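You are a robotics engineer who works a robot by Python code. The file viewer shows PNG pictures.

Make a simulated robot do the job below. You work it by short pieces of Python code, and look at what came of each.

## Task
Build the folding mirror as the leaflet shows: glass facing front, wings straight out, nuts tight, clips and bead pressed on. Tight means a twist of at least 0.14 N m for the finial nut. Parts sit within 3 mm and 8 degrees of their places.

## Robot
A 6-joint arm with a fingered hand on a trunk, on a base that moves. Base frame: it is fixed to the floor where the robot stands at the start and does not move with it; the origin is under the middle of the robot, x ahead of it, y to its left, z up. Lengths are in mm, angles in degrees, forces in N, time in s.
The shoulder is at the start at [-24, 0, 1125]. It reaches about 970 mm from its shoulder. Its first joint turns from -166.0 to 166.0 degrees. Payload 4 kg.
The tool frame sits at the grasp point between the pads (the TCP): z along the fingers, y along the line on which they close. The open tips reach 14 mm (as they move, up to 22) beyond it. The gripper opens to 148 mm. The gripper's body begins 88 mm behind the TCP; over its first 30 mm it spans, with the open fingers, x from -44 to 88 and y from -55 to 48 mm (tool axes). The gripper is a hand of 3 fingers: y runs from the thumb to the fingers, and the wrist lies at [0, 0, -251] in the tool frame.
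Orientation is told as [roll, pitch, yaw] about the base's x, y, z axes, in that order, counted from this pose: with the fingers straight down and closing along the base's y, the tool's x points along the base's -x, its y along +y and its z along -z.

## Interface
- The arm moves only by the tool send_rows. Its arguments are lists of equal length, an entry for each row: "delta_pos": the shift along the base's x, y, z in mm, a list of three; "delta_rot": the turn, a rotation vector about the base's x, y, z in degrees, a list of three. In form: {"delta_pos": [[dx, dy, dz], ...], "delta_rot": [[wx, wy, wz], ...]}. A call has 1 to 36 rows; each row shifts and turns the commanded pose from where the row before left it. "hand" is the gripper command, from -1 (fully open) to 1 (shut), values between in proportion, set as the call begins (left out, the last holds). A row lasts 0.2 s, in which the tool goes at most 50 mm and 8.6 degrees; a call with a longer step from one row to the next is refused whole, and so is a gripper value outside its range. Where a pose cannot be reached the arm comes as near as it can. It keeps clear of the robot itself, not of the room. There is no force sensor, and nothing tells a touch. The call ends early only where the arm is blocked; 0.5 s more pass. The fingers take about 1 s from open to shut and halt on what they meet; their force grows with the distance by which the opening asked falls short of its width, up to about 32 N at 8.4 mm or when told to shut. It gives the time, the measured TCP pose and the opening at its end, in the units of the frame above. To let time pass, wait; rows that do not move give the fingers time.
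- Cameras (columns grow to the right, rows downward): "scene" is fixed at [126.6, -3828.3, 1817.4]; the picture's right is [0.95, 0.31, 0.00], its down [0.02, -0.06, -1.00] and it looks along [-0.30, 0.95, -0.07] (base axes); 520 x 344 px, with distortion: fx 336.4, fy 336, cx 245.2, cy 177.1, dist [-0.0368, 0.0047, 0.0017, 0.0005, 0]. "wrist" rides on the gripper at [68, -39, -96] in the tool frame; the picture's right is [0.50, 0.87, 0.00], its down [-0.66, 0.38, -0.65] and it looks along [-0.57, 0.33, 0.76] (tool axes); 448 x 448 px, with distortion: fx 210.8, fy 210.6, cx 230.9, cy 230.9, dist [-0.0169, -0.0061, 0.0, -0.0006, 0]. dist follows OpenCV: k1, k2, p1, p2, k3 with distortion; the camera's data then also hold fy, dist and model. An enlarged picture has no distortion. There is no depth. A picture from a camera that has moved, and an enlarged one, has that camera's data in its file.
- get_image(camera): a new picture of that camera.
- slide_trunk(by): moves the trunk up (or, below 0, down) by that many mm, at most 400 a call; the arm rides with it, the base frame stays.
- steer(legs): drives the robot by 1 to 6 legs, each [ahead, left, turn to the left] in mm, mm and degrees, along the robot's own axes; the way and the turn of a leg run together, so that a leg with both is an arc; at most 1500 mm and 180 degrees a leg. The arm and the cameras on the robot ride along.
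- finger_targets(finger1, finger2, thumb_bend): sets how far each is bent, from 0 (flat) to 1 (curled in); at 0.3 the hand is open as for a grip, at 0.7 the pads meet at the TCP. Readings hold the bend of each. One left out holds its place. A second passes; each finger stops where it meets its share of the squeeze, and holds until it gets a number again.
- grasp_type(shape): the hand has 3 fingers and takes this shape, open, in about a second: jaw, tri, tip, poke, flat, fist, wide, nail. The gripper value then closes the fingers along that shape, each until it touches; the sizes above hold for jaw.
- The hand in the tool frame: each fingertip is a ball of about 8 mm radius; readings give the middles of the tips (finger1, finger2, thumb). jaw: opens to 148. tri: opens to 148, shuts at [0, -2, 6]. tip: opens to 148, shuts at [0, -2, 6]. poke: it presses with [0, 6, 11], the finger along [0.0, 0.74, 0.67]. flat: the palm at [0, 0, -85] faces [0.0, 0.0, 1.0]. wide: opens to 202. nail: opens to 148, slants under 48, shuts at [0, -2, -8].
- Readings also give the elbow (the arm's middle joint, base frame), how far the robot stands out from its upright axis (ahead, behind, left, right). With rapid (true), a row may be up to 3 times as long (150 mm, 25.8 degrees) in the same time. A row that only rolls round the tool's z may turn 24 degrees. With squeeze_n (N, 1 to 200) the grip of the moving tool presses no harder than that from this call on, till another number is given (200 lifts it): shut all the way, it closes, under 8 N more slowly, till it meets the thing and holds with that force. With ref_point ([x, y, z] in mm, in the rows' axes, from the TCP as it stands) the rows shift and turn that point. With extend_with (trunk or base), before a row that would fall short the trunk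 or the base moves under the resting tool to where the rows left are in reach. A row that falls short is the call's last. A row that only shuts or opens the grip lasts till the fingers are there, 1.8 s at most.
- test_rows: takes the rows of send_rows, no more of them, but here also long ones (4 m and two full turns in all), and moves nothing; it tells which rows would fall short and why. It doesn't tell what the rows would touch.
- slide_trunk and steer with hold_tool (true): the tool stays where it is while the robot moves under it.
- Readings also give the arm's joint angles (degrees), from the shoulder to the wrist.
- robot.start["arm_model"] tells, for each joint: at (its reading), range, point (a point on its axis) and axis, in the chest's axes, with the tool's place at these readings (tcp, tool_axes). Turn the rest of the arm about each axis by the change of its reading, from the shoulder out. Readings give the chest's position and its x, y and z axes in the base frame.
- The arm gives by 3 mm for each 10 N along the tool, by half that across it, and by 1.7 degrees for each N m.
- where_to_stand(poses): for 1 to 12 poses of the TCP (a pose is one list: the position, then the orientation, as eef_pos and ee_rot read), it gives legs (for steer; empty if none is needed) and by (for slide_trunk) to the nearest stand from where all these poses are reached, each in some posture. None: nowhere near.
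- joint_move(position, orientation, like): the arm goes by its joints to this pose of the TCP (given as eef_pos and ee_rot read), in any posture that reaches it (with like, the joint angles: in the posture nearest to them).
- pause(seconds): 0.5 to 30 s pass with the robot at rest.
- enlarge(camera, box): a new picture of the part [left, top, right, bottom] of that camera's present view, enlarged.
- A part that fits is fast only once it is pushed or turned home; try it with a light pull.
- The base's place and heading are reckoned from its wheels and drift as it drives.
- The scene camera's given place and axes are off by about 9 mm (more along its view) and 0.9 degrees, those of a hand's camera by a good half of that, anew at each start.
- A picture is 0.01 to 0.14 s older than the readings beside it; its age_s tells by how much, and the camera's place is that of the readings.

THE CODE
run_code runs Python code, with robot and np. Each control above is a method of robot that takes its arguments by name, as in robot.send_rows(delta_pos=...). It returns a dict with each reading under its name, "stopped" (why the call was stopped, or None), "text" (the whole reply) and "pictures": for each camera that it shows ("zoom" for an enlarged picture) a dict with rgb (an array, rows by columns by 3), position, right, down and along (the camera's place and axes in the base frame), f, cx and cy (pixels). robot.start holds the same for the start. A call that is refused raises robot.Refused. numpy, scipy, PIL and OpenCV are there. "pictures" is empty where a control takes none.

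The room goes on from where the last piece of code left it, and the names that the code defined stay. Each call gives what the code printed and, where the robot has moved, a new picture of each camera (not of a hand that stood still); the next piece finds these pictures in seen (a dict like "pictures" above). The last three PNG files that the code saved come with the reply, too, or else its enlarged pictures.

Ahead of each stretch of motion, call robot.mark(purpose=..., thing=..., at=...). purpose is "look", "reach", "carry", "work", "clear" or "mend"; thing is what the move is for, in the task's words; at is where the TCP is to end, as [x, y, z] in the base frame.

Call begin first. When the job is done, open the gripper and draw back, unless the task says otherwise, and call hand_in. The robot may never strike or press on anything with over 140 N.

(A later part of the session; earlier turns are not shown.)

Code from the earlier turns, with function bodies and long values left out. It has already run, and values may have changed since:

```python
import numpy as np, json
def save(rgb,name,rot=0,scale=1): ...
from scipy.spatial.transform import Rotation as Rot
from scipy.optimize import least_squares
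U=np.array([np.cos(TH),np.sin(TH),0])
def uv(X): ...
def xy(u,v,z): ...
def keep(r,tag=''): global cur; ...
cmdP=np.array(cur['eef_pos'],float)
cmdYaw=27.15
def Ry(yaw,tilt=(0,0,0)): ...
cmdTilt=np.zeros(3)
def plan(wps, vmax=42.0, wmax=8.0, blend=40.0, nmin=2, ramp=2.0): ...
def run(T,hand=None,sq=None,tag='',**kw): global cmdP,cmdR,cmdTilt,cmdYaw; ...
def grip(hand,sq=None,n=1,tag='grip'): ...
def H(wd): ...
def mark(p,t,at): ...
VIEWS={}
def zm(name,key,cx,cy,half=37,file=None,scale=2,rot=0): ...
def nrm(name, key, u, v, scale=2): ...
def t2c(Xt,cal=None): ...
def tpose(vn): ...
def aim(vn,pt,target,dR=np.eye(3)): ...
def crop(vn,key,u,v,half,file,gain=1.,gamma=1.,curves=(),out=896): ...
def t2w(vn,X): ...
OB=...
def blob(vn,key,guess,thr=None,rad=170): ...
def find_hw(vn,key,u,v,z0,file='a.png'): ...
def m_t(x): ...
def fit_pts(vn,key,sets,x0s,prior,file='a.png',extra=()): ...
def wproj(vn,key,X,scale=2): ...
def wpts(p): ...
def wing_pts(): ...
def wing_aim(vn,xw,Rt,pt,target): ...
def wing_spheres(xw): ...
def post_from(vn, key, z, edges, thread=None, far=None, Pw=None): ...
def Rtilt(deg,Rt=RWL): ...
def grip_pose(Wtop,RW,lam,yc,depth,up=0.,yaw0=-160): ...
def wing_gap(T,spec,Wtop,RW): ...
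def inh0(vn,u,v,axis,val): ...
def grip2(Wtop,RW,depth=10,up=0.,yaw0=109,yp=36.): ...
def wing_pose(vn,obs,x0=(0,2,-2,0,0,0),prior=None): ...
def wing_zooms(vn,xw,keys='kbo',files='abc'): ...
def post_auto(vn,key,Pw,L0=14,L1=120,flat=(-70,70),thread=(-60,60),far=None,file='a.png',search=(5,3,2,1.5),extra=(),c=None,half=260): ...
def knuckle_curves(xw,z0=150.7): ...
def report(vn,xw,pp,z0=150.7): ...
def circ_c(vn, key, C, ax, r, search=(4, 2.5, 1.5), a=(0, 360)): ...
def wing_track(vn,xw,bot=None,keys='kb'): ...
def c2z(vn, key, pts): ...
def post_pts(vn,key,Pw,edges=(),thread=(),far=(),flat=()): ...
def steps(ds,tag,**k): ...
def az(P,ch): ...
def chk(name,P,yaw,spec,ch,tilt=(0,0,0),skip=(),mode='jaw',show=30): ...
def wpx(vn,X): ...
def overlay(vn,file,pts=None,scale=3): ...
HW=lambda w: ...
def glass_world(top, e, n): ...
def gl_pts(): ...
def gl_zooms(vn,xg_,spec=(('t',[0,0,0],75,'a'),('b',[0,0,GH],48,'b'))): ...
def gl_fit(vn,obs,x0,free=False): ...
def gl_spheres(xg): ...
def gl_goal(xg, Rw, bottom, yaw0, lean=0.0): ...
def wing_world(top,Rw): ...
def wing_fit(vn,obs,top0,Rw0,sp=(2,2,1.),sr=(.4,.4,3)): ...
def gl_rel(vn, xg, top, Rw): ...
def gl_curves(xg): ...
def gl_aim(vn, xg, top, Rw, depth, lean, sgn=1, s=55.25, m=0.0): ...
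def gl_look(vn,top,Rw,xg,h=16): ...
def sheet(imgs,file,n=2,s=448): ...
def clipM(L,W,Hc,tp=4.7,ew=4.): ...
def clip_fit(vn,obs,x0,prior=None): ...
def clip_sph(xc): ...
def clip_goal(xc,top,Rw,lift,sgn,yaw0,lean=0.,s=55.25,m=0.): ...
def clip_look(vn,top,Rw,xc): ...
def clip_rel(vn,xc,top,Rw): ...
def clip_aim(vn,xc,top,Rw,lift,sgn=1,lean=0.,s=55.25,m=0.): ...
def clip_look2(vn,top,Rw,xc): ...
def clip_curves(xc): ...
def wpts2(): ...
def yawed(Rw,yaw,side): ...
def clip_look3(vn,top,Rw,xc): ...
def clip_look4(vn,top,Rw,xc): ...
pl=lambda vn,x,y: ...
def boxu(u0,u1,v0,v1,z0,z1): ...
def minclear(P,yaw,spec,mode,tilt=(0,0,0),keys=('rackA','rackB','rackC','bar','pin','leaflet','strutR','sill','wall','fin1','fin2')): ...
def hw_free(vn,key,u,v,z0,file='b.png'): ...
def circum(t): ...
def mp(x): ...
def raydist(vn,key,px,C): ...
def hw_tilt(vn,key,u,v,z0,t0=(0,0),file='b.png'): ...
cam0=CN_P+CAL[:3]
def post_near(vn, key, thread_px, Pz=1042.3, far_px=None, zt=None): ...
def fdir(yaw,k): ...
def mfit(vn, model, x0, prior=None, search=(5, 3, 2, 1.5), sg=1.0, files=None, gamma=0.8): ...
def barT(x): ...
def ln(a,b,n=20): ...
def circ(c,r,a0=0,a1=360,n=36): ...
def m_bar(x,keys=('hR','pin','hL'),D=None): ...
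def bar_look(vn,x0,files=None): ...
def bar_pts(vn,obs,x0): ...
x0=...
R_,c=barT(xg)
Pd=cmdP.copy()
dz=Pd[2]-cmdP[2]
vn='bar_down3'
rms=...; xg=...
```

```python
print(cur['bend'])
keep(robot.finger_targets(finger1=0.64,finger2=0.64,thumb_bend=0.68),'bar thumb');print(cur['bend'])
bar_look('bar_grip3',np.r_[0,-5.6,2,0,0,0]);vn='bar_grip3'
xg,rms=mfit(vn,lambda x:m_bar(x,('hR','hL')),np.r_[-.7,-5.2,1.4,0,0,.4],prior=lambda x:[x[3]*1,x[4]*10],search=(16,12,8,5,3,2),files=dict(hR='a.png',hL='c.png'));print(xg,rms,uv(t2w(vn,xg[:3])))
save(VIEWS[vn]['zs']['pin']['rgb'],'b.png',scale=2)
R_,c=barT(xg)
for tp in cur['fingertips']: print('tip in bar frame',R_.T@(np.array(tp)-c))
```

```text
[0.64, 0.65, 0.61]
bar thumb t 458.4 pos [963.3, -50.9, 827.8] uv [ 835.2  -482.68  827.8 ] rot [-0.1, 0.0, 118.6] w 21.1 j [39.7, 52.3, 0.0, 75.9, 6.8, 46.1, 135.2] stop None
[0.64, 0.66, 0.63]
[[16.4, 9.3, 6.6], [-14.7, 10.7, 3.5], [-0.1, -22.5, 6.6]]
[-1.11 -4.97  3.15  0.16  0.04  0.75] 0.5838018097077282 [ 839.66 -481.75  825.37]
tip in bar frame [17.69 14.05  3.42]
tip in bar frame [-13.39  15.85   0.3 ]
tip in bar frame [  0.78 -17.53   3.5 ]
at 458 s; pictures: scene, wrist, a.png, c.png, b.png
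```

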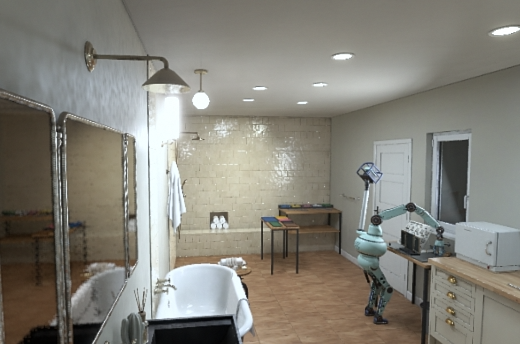

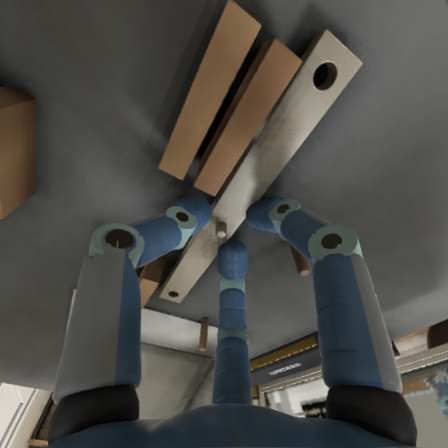

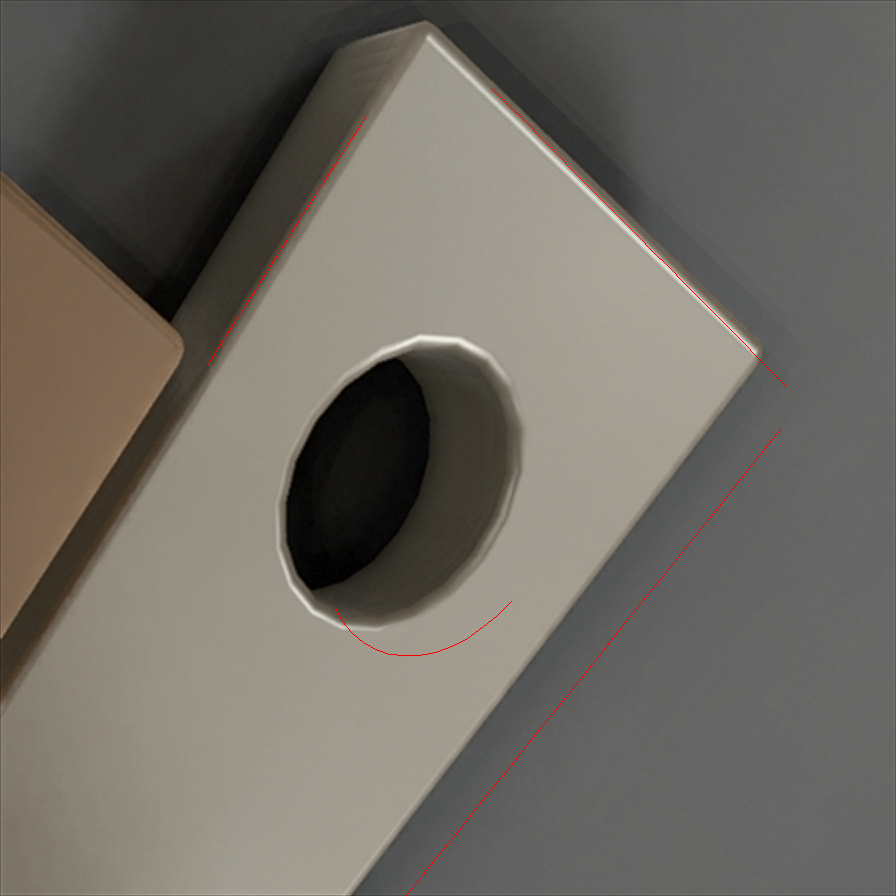

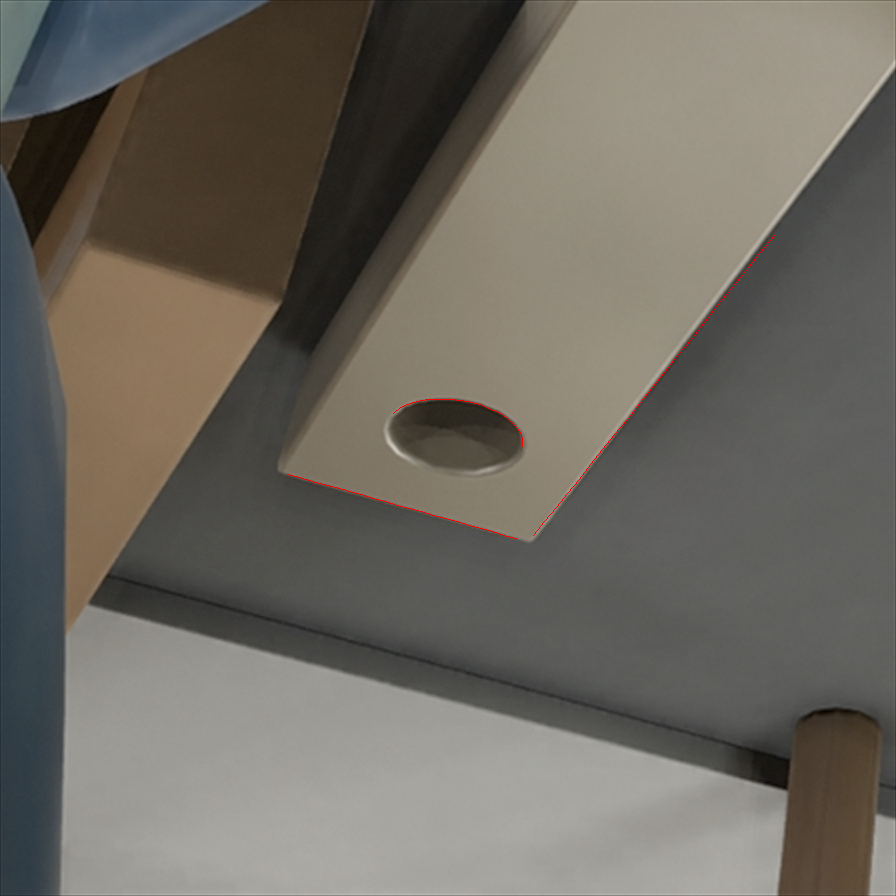

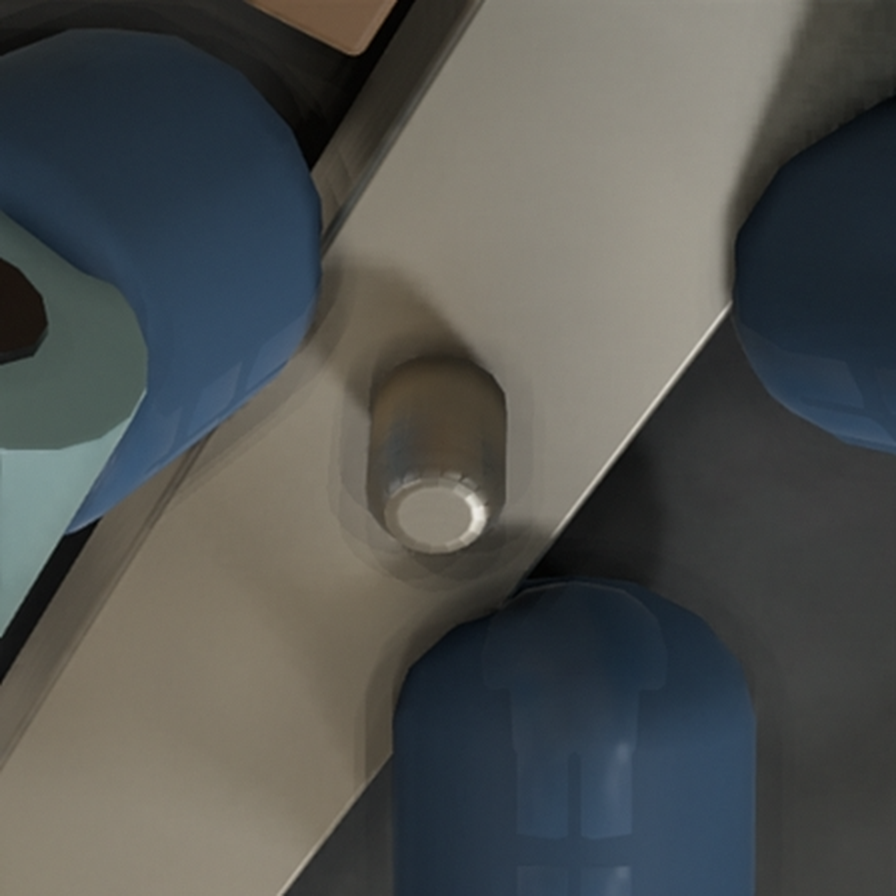

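```python
x0=bar_pts(vn,dict(hR=('hR',399,482),cR1=('hR',428,21),cR2=('hR',763,353),bR1=('hR',338,50),hL=('hL',455,437),cL1=('hL',277,471),cL2=('hL',530,543),pin=('pin',435,515)),np.r_[0,-6,2,0,0,0.])
xg,rms=mfit(vn,lambda x:m_bar(x,('hR','hL')),x0,prior=lambda x:[(x[3]-x0[3])*1],search=(4,3,2));print(xg,rms,uv(t2w(vn,xg[:3])))
R_,c=barT(xg)
for tp in cur['fingertips']: print('tip in bar frame',R_.T@(np.array(tp)-c))
# fingertip readings against the picture
crop(vn,'pin',448,448,448,'b.png',gamma=.6,curves=[(t2c(np.array(tp)+8*(np.outer(np.cos(np.linspace(0,6.3,40)),a)+np.outer(np.sin(np.linspace(0,6.3,40)),np.cross(n,a)))),'red') for tp in cur['fingertips'] for n in [(np.array(tp)-cam0)/np.linalg.norm(np.array(tp)-cam0)] for a in [np.cross(n,[0,0,1])/np.linalg.norm(np.cross(n,[0,0,1]))]])
```

```text
pts [-0.77 -6.2   3.56 -0.25 -0.19  0.02] res [ 3.  -2.1 -2.5  1.7  0.1  0.3 -0.3 -0.5 -0.7  0.1 -0.6 -0.4  0.3 -0.6  0.5  1.2]
[-0.98 -6.18  3.34 -0.12 -0.12 -0.04] 0.32865840744127817 [ 840.86 -481.84  825.18]
tip in bar frame [17.38 15.48  3.26]
tip in bar frame [-13.73  16.87   0.22]
tip in bar frame [  0.9  -16.33   3.22]
at 458 s; pictures: b.png
```

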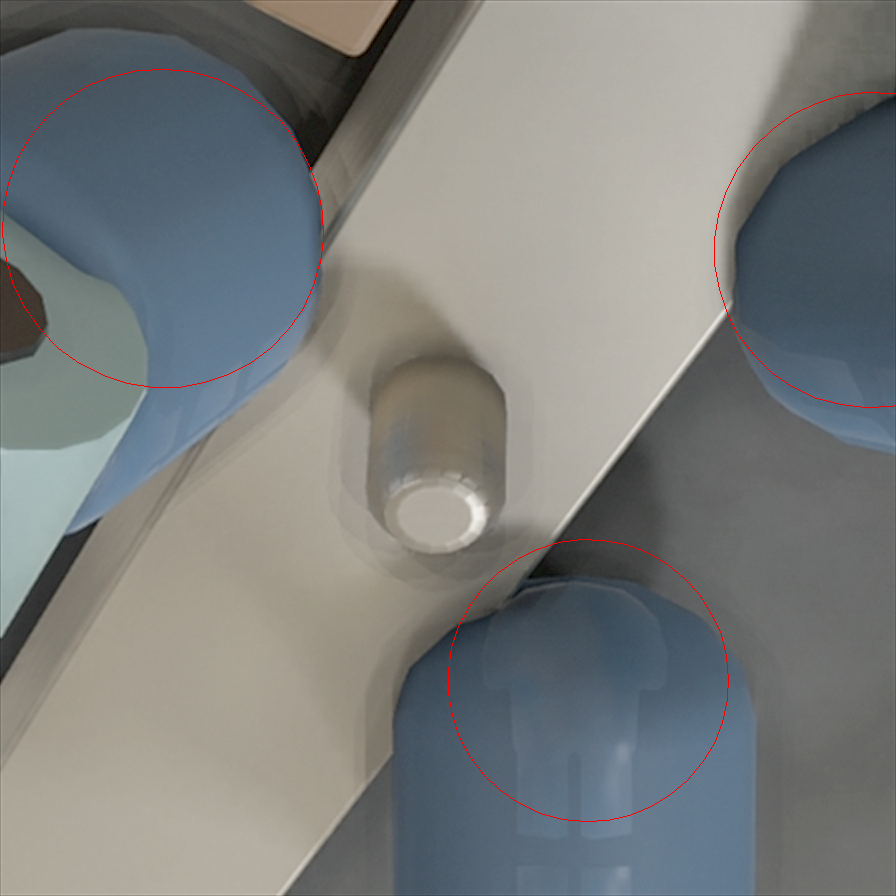

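```python
mark('carry','top bar',cmdP+[0,0,32])
steps([[0,0,1.5],[0,0,4],[0,0,9],[0,0,17],[0,0,26],[0,0,32]],'lift bar3')
bar_look('bar_lift3',np.r_[0,-6,3,0,0,0]);vn='bar_lift3'
for k,f in dict(hR='a.png',pin='b.png',hL='c.png').items(): save(VIEWS[vn]['zs'][k]['rgb'],f,scale=2)
print(cur['bend'])
```

```text
lift bar3 t 459.9 pos [964.2, -52.1, 858.7] uv [ 835.46 -484.16  858.7 ] rot [0.0, 0.0, 118.6] w 20.1 j [39.9, 49.2, 0.0, 76.3, 6.5, 48.9, 135.3] stop None
   err(meas-cmd) uv [ 0.71 -1.22 -2.3 ] rot [0.  0.  0.1] chest [337.0, 58.8, 1129.4]
[[18.4, 7.5, 7.9], [-16.3, 10.9, 2.8], [0.5, -22.2, 8.4]]
[0.63, 0.64, 0.64]
at 460 s; pictures: scene, wrist, a.png, b.png, c.png
```

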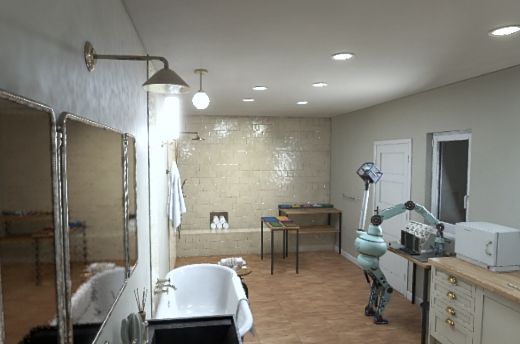

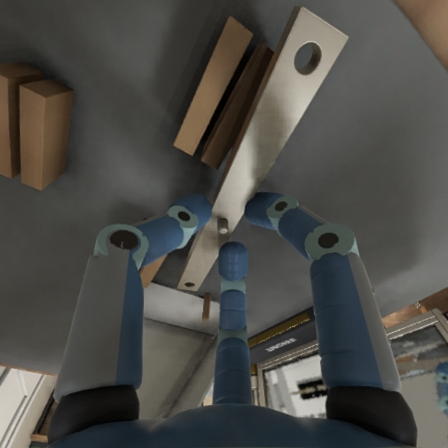

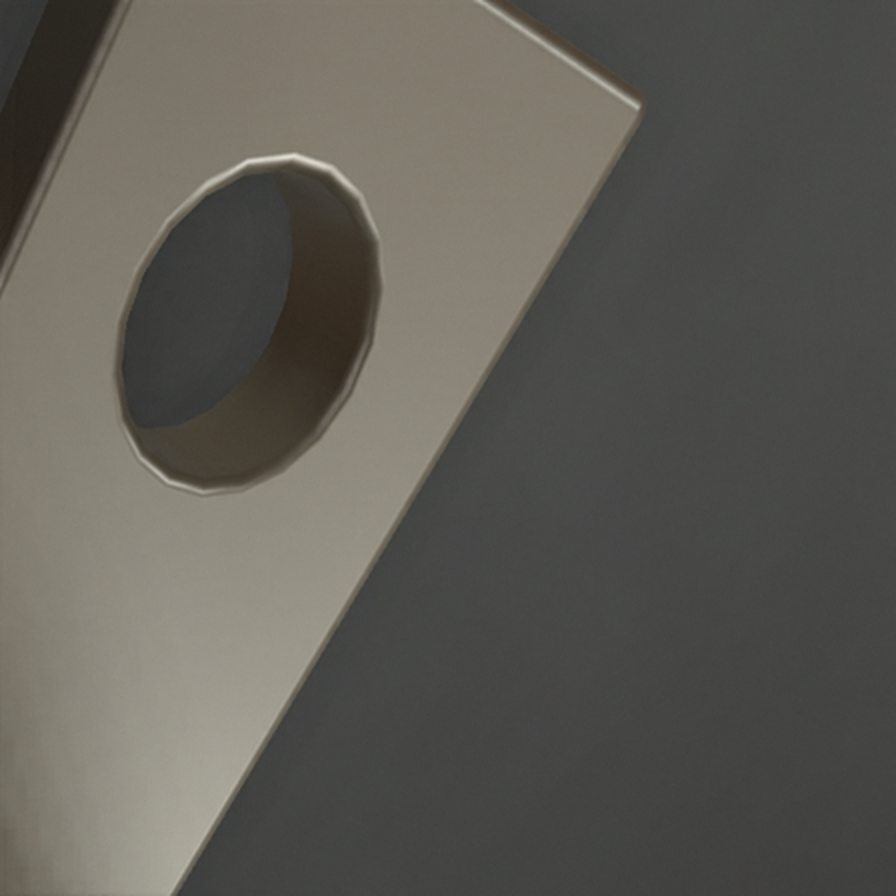

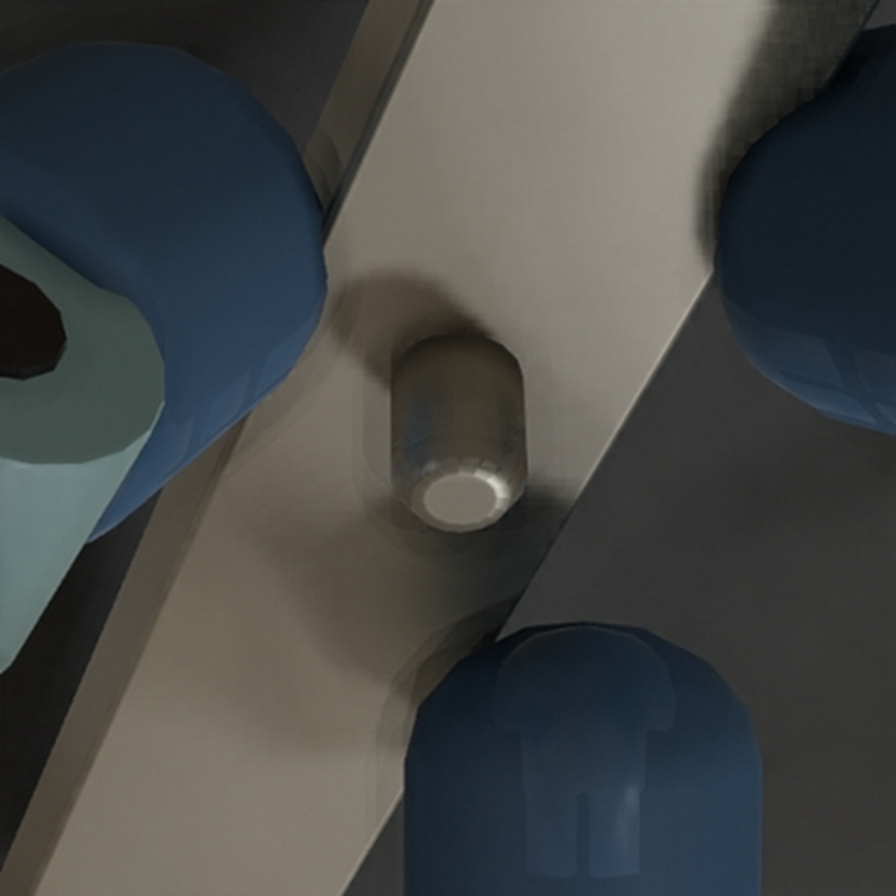

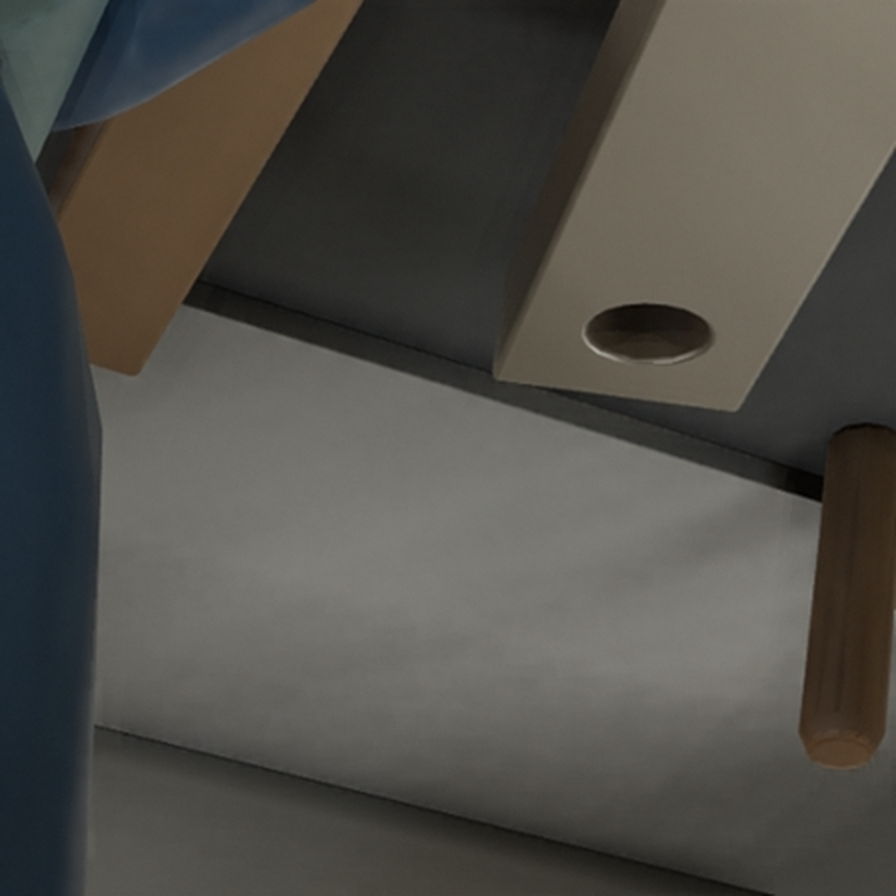

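```python
zm(vn,'hR',312,50,48,'a.png')
x0=bar_pts(vn,dict(hL=('hL',648,333),cL1=('hL',494,378),cL2=('hL',738,411),pin=('pin',459,498)),np.r_[0,-6,4,0,5,-7.])
```

```text
pts [-0.03 -5.93  7.53  5.21  5.25 -8.06] res [ 0.4  0.2 -0.2 -0.1 -0.2 -0.1 -0.  -0. ]
at 460 s; pictures: a.png
```

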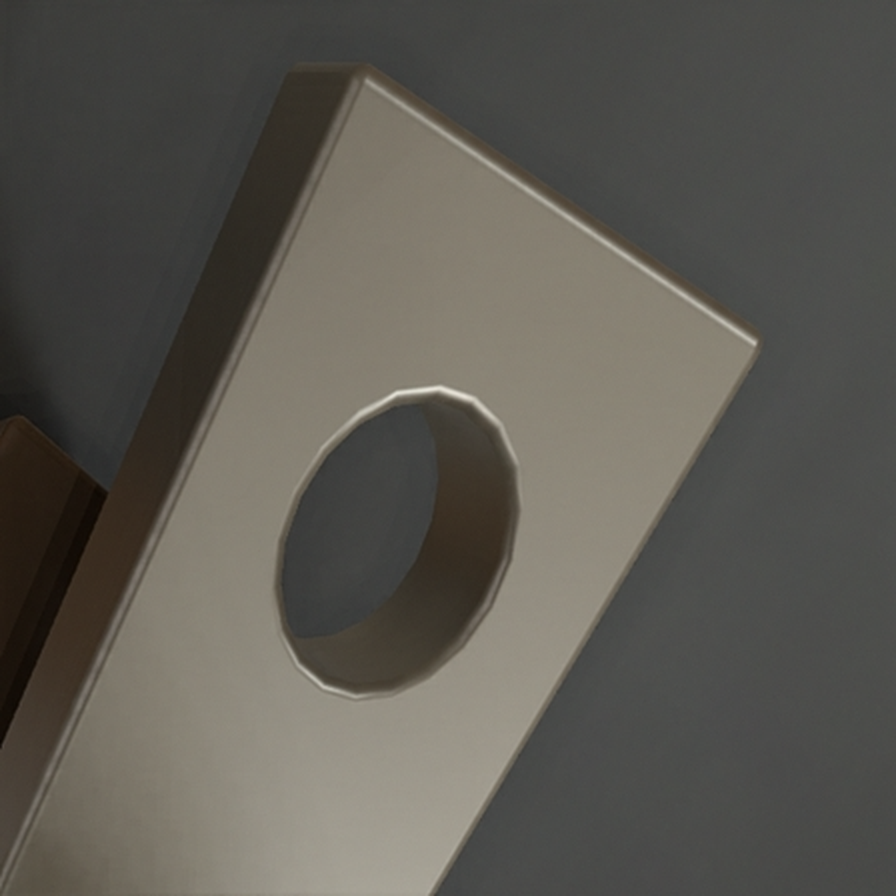

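```python
x0=bar_pts(vn,dict(hR=('hR',398,543),cR1=('hR',365,64),cR2=('hR',762,343),bR1=('hR',291,66),hL=('hL',648,333),cL1=('hL',494,378),cL2=('hL',738,411),pin=('pin',459,498)),x0)
xg,rms=mfit(vn,lambda x:m_bar(x,('hR','hL')),x0,prior=lambda x:[(x[3]-x0[3])*1],search=(4,3,2));print(xg,rms,uv(t2w(vn,xg[:3])))
R_,c=barT(xg)
for tp in cur['fingertips']: print('tip in bar frame',R_.T@(np.array(tp)-c))
for p in ((98.5,0,10.3),(-98.5,0,10.3),(0,0,10.3)): print(uv(t2w(vn,R_@np.array(p)+c)))
for k in ('rackA','rackB'): print(k,OB[k])
```

```text
pts [ 0.35 -5.91  6.95  5.42  5.47 -7.91] res [ 1.7 -2.9 -2.3  1.9  1.4 -0.3 -0.7  0.5 -0.3 -0.1 -1.2 -0.6 -1.  -0.8  1.9  1.7]
[ 0.21 -5.83  6.94  5.26  5.31 -7.92] 0.26743133986931666 [ 840.84 -483.39  852.53]
tip in bar frame [16.07 15.81  1.21]
tip in bar frame [-18.1   13.81  -7.16]
tip in bar frame [  2.32 -15.98   3.07]
[ 857.75 -580.97  852.05]
[ 826.   -387.52  832.59]
[ 841.88 -484.25  842.32]
rackA (array([957.93,  42.36, 827.5 ]), array([14.25, 30.15, 13.5 ]), array([[ 0.89, -0.45,  0.  ],
       [ 0.45,  0.89,  0.  ],
       [ 0.  ,  0.  ,  1.  ]]))
rackB (array([1021.76,  -82.92,  827.5 ]), array([14.25, 30.25, 13.5 ]), array([[ 0.89, -0.45,  0.  ],
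       [ 0.45,  0.89,  0.  ],
       [ 0.  ,  0.  ,  1.  ]]))
at 460 s; pictures: none, as the robot has not moved
```

```python
Rm,Pm=tpose(vn);R_,c=barT(xg)
Rd=Ry(-243.0,(0,0,0));dR=Rd@(Rm@R_).T
print(np.degrees(Rot.from_matrix(dR).as_rotvec()))
ptb=R_@np.array([0,0,10.3])+c
Pt,yt,tt=aim(vn,ptb,xy(872.7,-467.5,841.3),dR);print(uv(Pt),yt,tt,uv(cmdP))
P0=cmdP.copy()
wps=[(P0+[0,0,14],cmdYaw+(yt-cmdYaw)*.4,np.array(tt)*.7),(Pt+[0,0,12],yt,tt),(Pt+[0,0,3.5],yt,tt)]
T=plan(wps,vmax=10,wmax=3.5,blend=10)
for s in T:
    Rh=Ry(s[3],s[4:]);off=Pm-VIEWS[vn]['cmdP']
    print([uv(s[:3]+off+Rh@(R_@np.array(p)+c)).round(1) for p in ((98.5,-9.9,10.3),(-98.5,-9.9,10.3),(-98.5,9.9,10.3))])
```

```text
[ 2.25  7.15 -9.55]
[ 867.31 -466.79  860.6 ] -251.06228315796938 [2.84 6.93 0.  ] [ 834.75 -482.94  861.  ]
[array([ 867.3, -579.4,  852.9]), array([ 835.9, -385.8,  833.5]), array([ 816.5, -389.2,  831.8])]
[array([ 866.6, -579.5,  853.4]), array([ 836.4, -385.7,  835.3]), array([ 816.9, -388.9,  833.7])]
[array([ 864.7, -579.9,  854.9]), array([ 837.8, -385.3,  840.9]), array([ 818.2, -388.1,  839.6])]
[array([ 862.6, -580.1,  856.8]), array([ 840.2, -384.6,  848. ]), array([ 820.6, -386.9,  847.1])]
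[array([ 863.6, -578.5,  857.5]), array([ 846.9, -382.3,  853. ]), array([ 827.1, -384. ,  852.4])]
[array([ 869.1, -574.9,  856.4]), array([ 857.8, -378.2,  853.7]), array([ 838.1, -379.3,  853.3])]
[array([ 874.8, -571.1,  855. ]), array([ 868.6, -374.2,  853.6]), array([ 848.8, -374.8,  853.3])]
[array([ 880.4, -567.3,  852.9]), array([ 879.2, -370.3,  852.6]), array([ 859.4, -370.5,  852.5])]
[array([ 882.4, -566. ,  847.1]), array([ 882.8, -369. ,  847.2]), array([ 863. , -369. ,  847.2])]
[array([ 882.4, -566. ,  844.8]), array([ 882.8, -369. ,  844.8]), array([ 863. , -369. ,  844.8])]
at 460 s; pictures: none, as the robot has not moved
```

```python
wps=[(P0+[0,0,14],cmdYaw+(yt-cmdYaw)*.4,np.array(tt)*.7),(Pt+[0,0,12],yt,tt),(Pt+[0,0,0.8],yt,tt)]
mark('mend','top bar',Pt)
run(plan(wps,vmax=10,wmax=3.5,blend=10),tag='bar on racks')
bar_look('bar_rack',xg);vn='bar_rack'
xr,rms=mfit(vn,lambda x:m_bar(x,('hR','hL')),xg,prior=lambda x:[(x[3]-xg[3])*.5],search=(12,8,5,3,2),files=dict(hR='a.png',hL='c.png'));print(xr,rms,uv(t2w(vn,xr[:3])))
R_,c=barT(xr)
for p in ((98.5,0,10.3),(-98.5,0,10.3),(0,0,10.3)): print(uv(t2w(vn,R_@np.array(p)+c)))
```

```text
bar on racks t 462.0 pos [984.6, -22.2, 858.5] uv [ 867.21 -466.78  858.5 ] rot [5.6, -5.1, 108.8] w 20.0 j [37.6, 56.6, 0.0, 60.5, 7.1, 64.4, 147.8] stop None
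   err(meas-cmd) uv [-0.1   0.01 -2.9 ] rot [0.18 0.01 0.1 ] chest [337.1, 58.8, 1129.4]
[[18.4, 7.5, 7.9], [-16.3, 10.9, 2.8], [0.5, -22.2, 8.4]]
[ 0.1  -5.89  6.66  5.38  5.42 -8.3 ] 0.4761937431200294 [ 872.72 -467.18  851.88]
[ 873.24 -565.67  841.53]
[ 872.26 -368.68  841.63]
[ 872.75 -467.17  841.58]
at 462 s; pictures: scene, wrist, a.png, c.png
```

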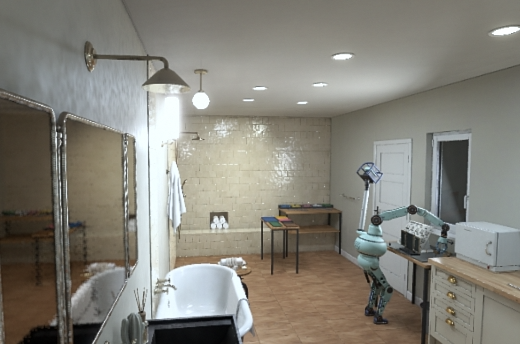

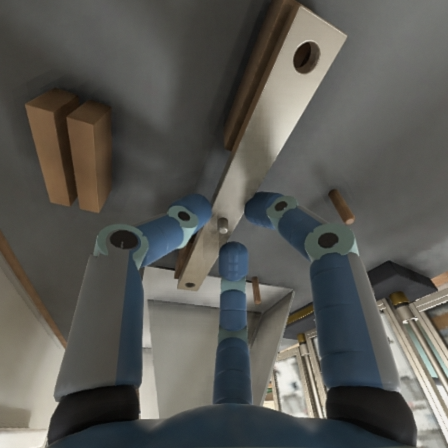

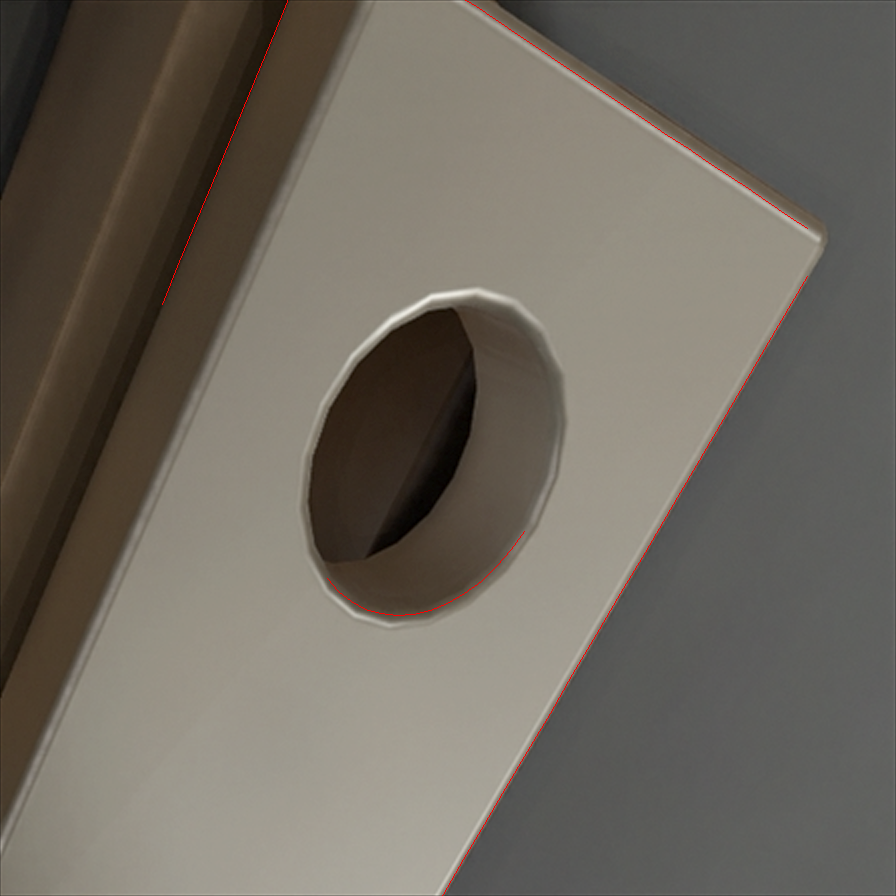

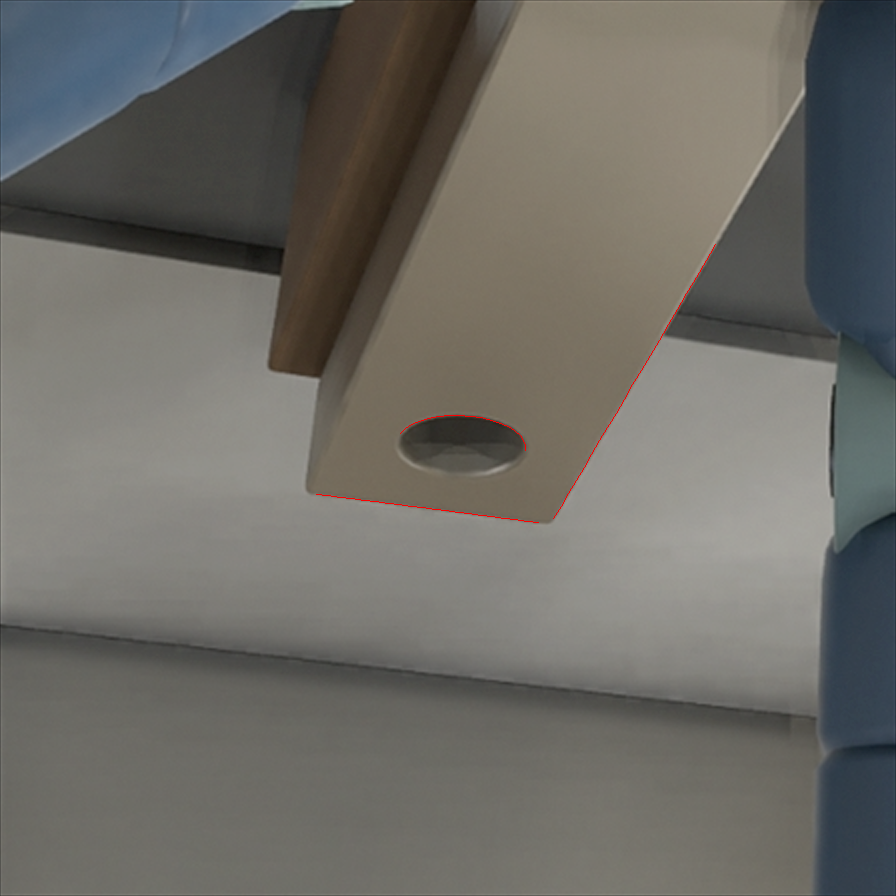

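```python
Xc=xy(872.7,-467.2,851.3)
Rm,Pm=tpose(vn);dR=Ry(-242.3,(0,0,0))@Rm.T
Pg,yg,tg=aim(vn,np.array([0,-6.,0.]),Xc,dR);print(uv(Pg),yg,tg)
P0=cmdP.copy();S0=np.r_[P0,cmdYaw,cmdTilt];S1=np.r_[Pg,-242.3,0,0,0]
Sa=S0+[0,0,-.7,0,0,0,0]
T=np.array([S0,Sa,Sa,Sa+(S1-Sa)*.25,Sa+(S1-Sa)*.7,S1])
mark('mend','top bar',Pg)
run(T,hand=H(44),sq=12,tag='bar deep')
bar_look('bar_deep',np.r_[0,-6,0,0,0,0]);vn='bar_deep'
for k,f in dict(hR='a.png',pin='b.png',hL='c.png').items(): save(VIEWS[vn]['zs'][k]['rgb'],f,scale=2)
```

```text
[ 866.52 -467.11  853.64] -242.35126454528333 [-0.13 -0.02 -0.  ]
bar deep t 464.0 pos [983.4, -23.7, 850.5] uv [ 865.46 -467.57  850.5 ] rot [-0.1, 0.2, 117.9] w 44.0 j [36.9, 51.7, 0.0, 71.8, 5.8, 50.3, 139.7] stop None
   err(meas-cmd) uv [-1.06 -0.46 -3.14] rot [-0.13 -0.18  0.2 ] chest [336.8, 58.9, 1129.4]
[[25.7, 15.2, 6.4], [-26.1, 14.7, 5.4], [0.1, -29.7, 5.9]]
at 464 s; pictures: scene, wrist, a.png, b.png, c.png
```

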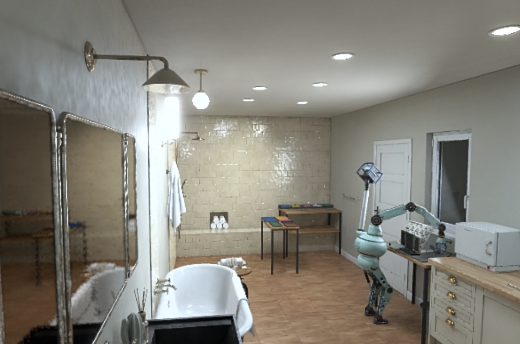

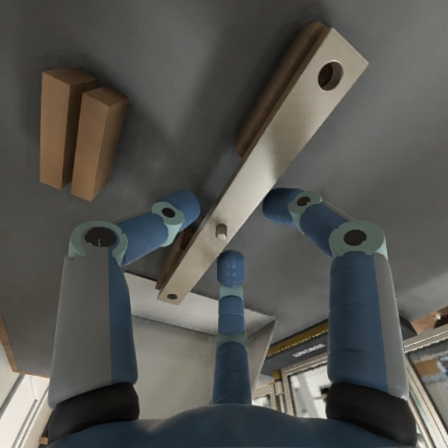

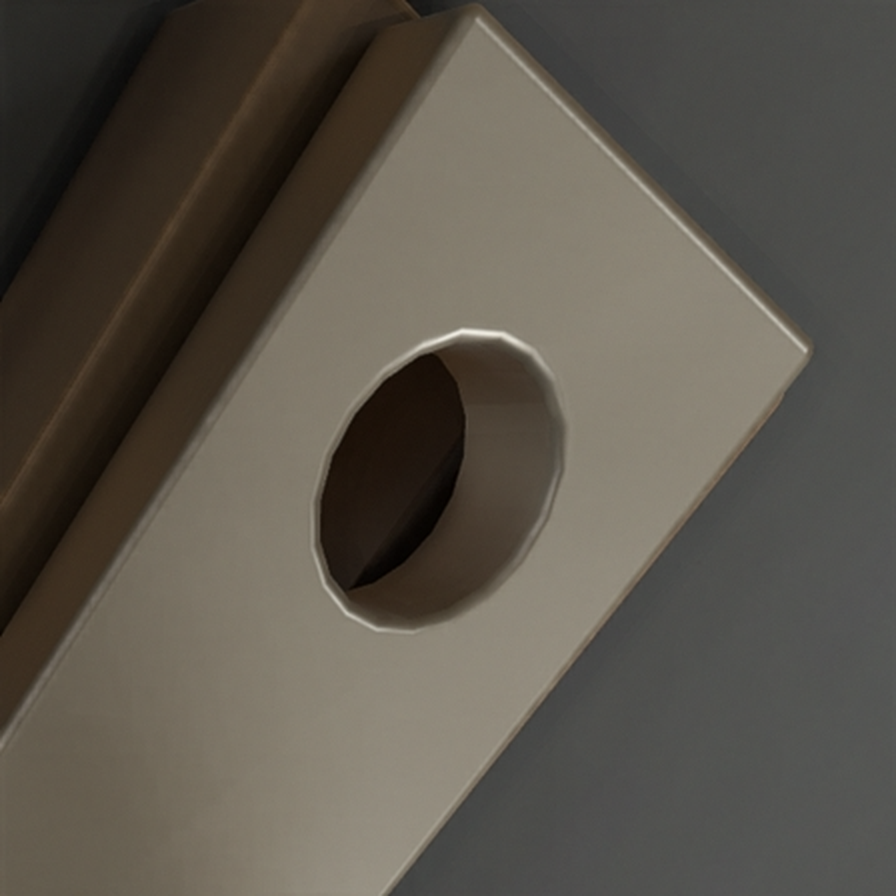

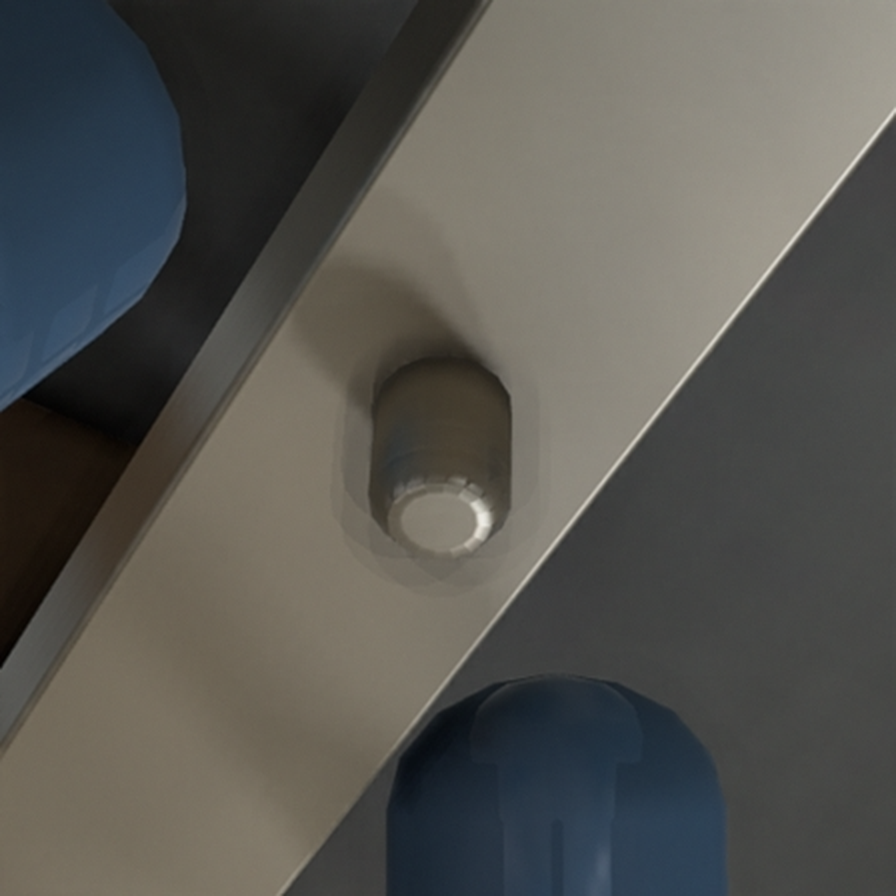

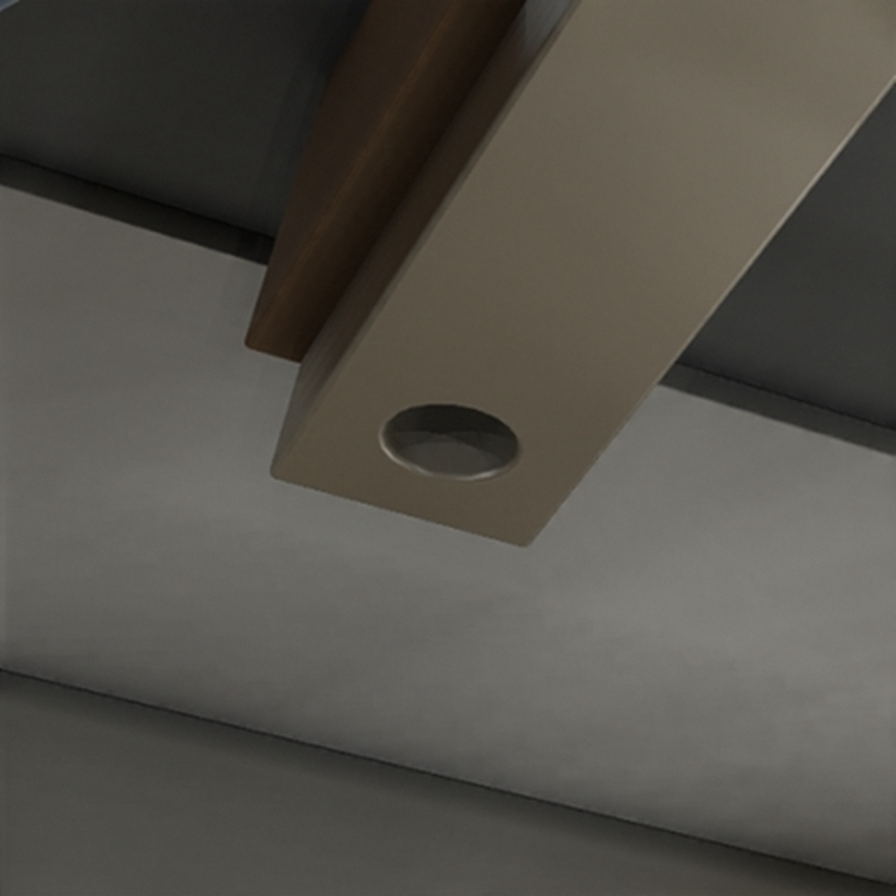

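```python
x0=bar_pts(vn,dict(hR=('hR',438,480),cR1=('hR',477,2),cR2=('hR',814,349),hL=('hL',450,442),cL1=('hL',269,475),cL2=('hL',527,547),pin=('pin',440,520)),np.r_[0,-6,0,0,0,0.])
xg,rms=mfit(vn,lambda x:m_bar(x,('hR','hL')),x0,prior=lambda x:[(x[3]-x0[3])*1],search=(4,3,2));print(xg,rms,uv(t2w(vn,xg[:3])))
```

```text
pts [-0.07 -6.29  0.64  0.2  -0.2   0.49] res [ 2.8 -2.6 -2.1  1.  -0.3  0.8 -0.3 -0.2 -0.4 -0.2 -0.  -0.8  0.4  1.7]
[-0.49 -6.34  0.11  0.01  0.07  0.41] 0.4362403657837988 [ 872.16 -466.68  851.52]
at 464 s; pictures: none, as the robot has not moved
```

```python
keep(robot.finger_targets(finger1=0.645,finger2=0.645,thumb_bend=0.68),'bar grip4');print(cur['bend'],cur['fingertips'])
bar_look('bar_grip4',xg);vn='bar_grip4'
xr,rms=mfit(vn,lambda x:m_bar(x,('hR','hL')),xg,prior=lambda x:[(x[3]-xg[3])*.5],search=(12,8,5,3,2),files=dict(hR='a.png',hL='c.png'));print(xr,rms,uv(t2w(vn,xr[:3])))
R_,c=barT(xr)
for tp in cur['fingertips']: print('tip in bar frame',R_.T@(np.array(tp)-c))
```

```text
bar grip4 t 465.2 pos [983.7, -23.6, 850.8] uv [ 865.77 -467.62  850.8 ] rot [-0.2, 0.2, 117.9] w 20.6 j [36.9, 51.7, 0.0, 71.8, 5.8, 50.3, 139.8] stop None
[0.63, 0.63, 0.67] [[16.9, 11.9, 7.0], [-17.4, 12.0, 7.2], [0.2, -18.8, 9.2]]
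[[16.9, 11.9, 7.0], [-17.4, 12.0, 7.2], [0.2, -18.8, 9.2]]
[-0.54 -4.26  0.73 -0.84 -0.32 -0.27] 0.49470629810183026 [ 870.39 -466.73  851.25]
tip in bar frame [17.4  16.15  6.41]
tip in bar frame [-16.9   16.08   6.8 ]
tip in bar frame [  0.86 -14.66   8.25]
at 465 s; pictures: scene, wrist, a.png, c.png
```

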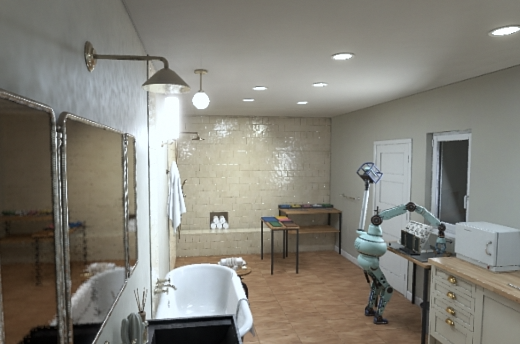

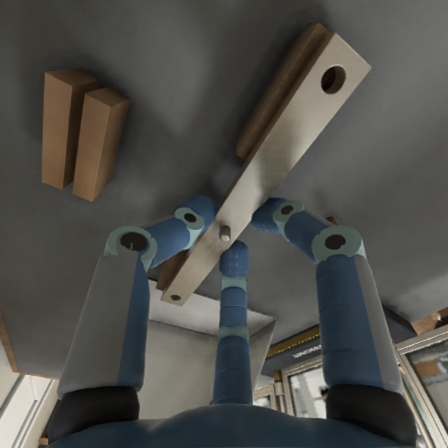

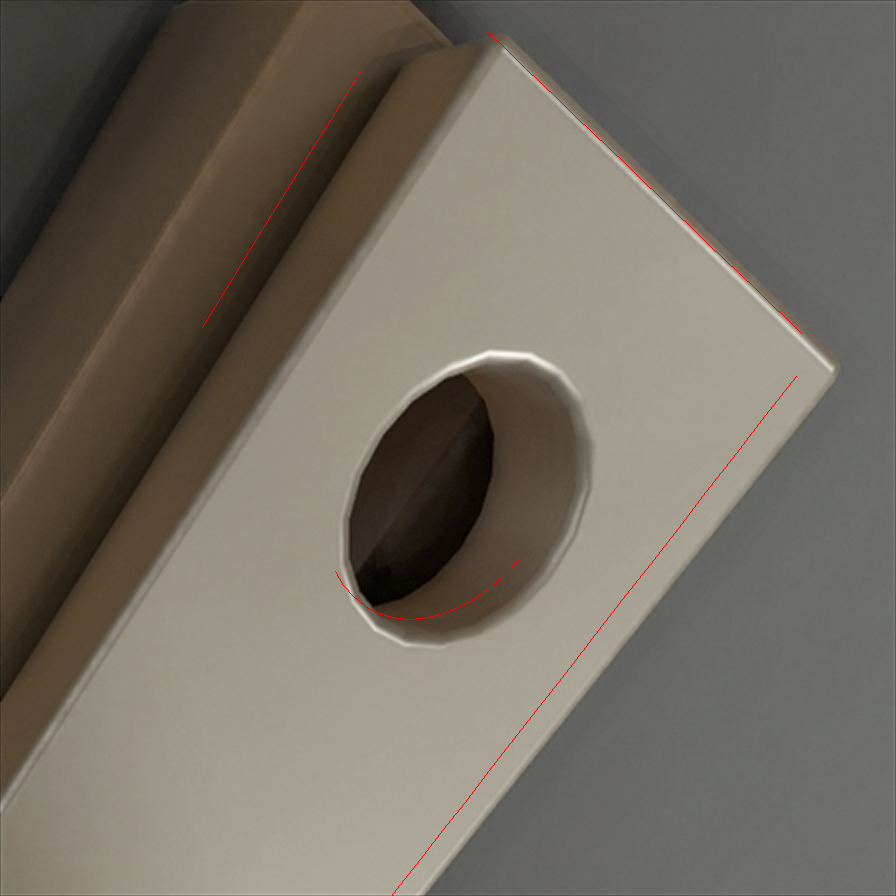

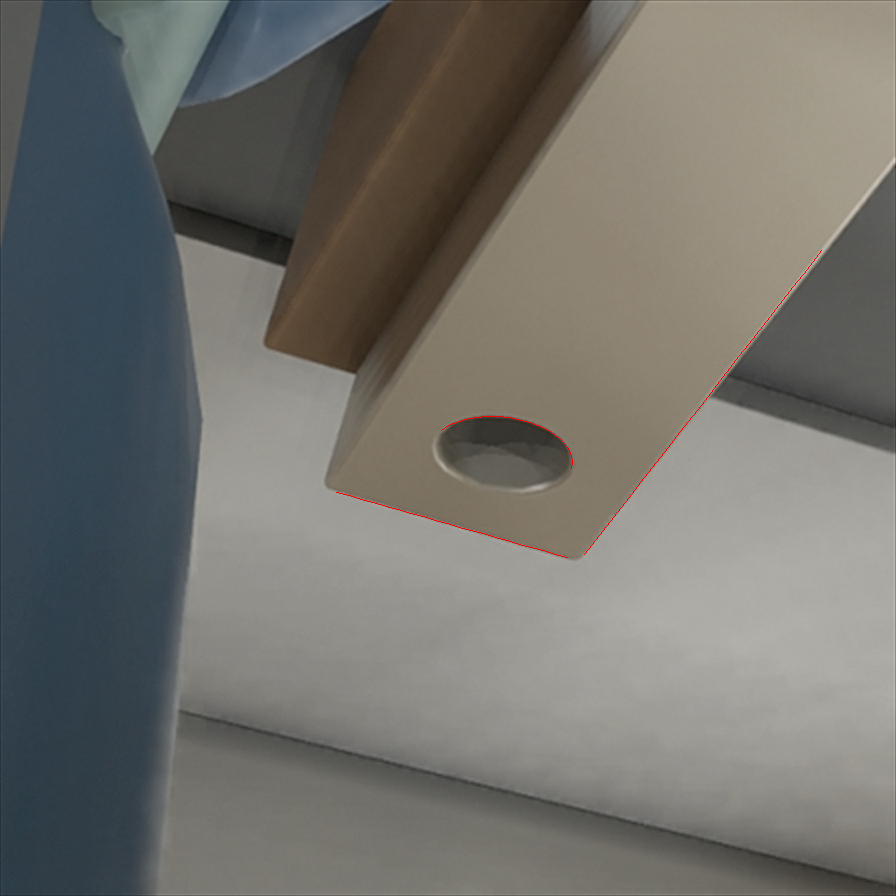

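```python
mark('carry','top bar',cmdP+[0,0,24])
steps([[0,0,3],[0,0,10],[0,0,19],[0,0,24]],'lift bar4')
xe=np.r_[-.5,-3.5,1,0,0,.2]
bar_look('bar_lift4',xe);vn='bar_lift4'
for k,f in dict(hR='a.png',pin='b.png',hL='c.png').items(): save(VIEWS[vn]['zs'][k]['rgb'],f,scale=2)
```

```text
lift bar4 t 466.4 pos [984.1, -22.9, 875.6] uv [ 866.44 -467.18  875.6 ] rot [-0.1, 0.2, 117.9] w 20.2 j [37.1, 49.2, 0.0, 72.3, 5.7, 52.3, 139.8] stop None
   err(meas-cmd) uv [-0.08 -0.07 -2.04] rot [-0.13 -0.18  0.2 ] chest [337.0, 58.8, 1129.4]
[[17.3, 11.7, 5.7], [-16.5, 12.7, 6.5], [-0.5, -19.4, 7.7]]
at 466 s; pictures: scene, wrist, a.png, b.png, c.png
```

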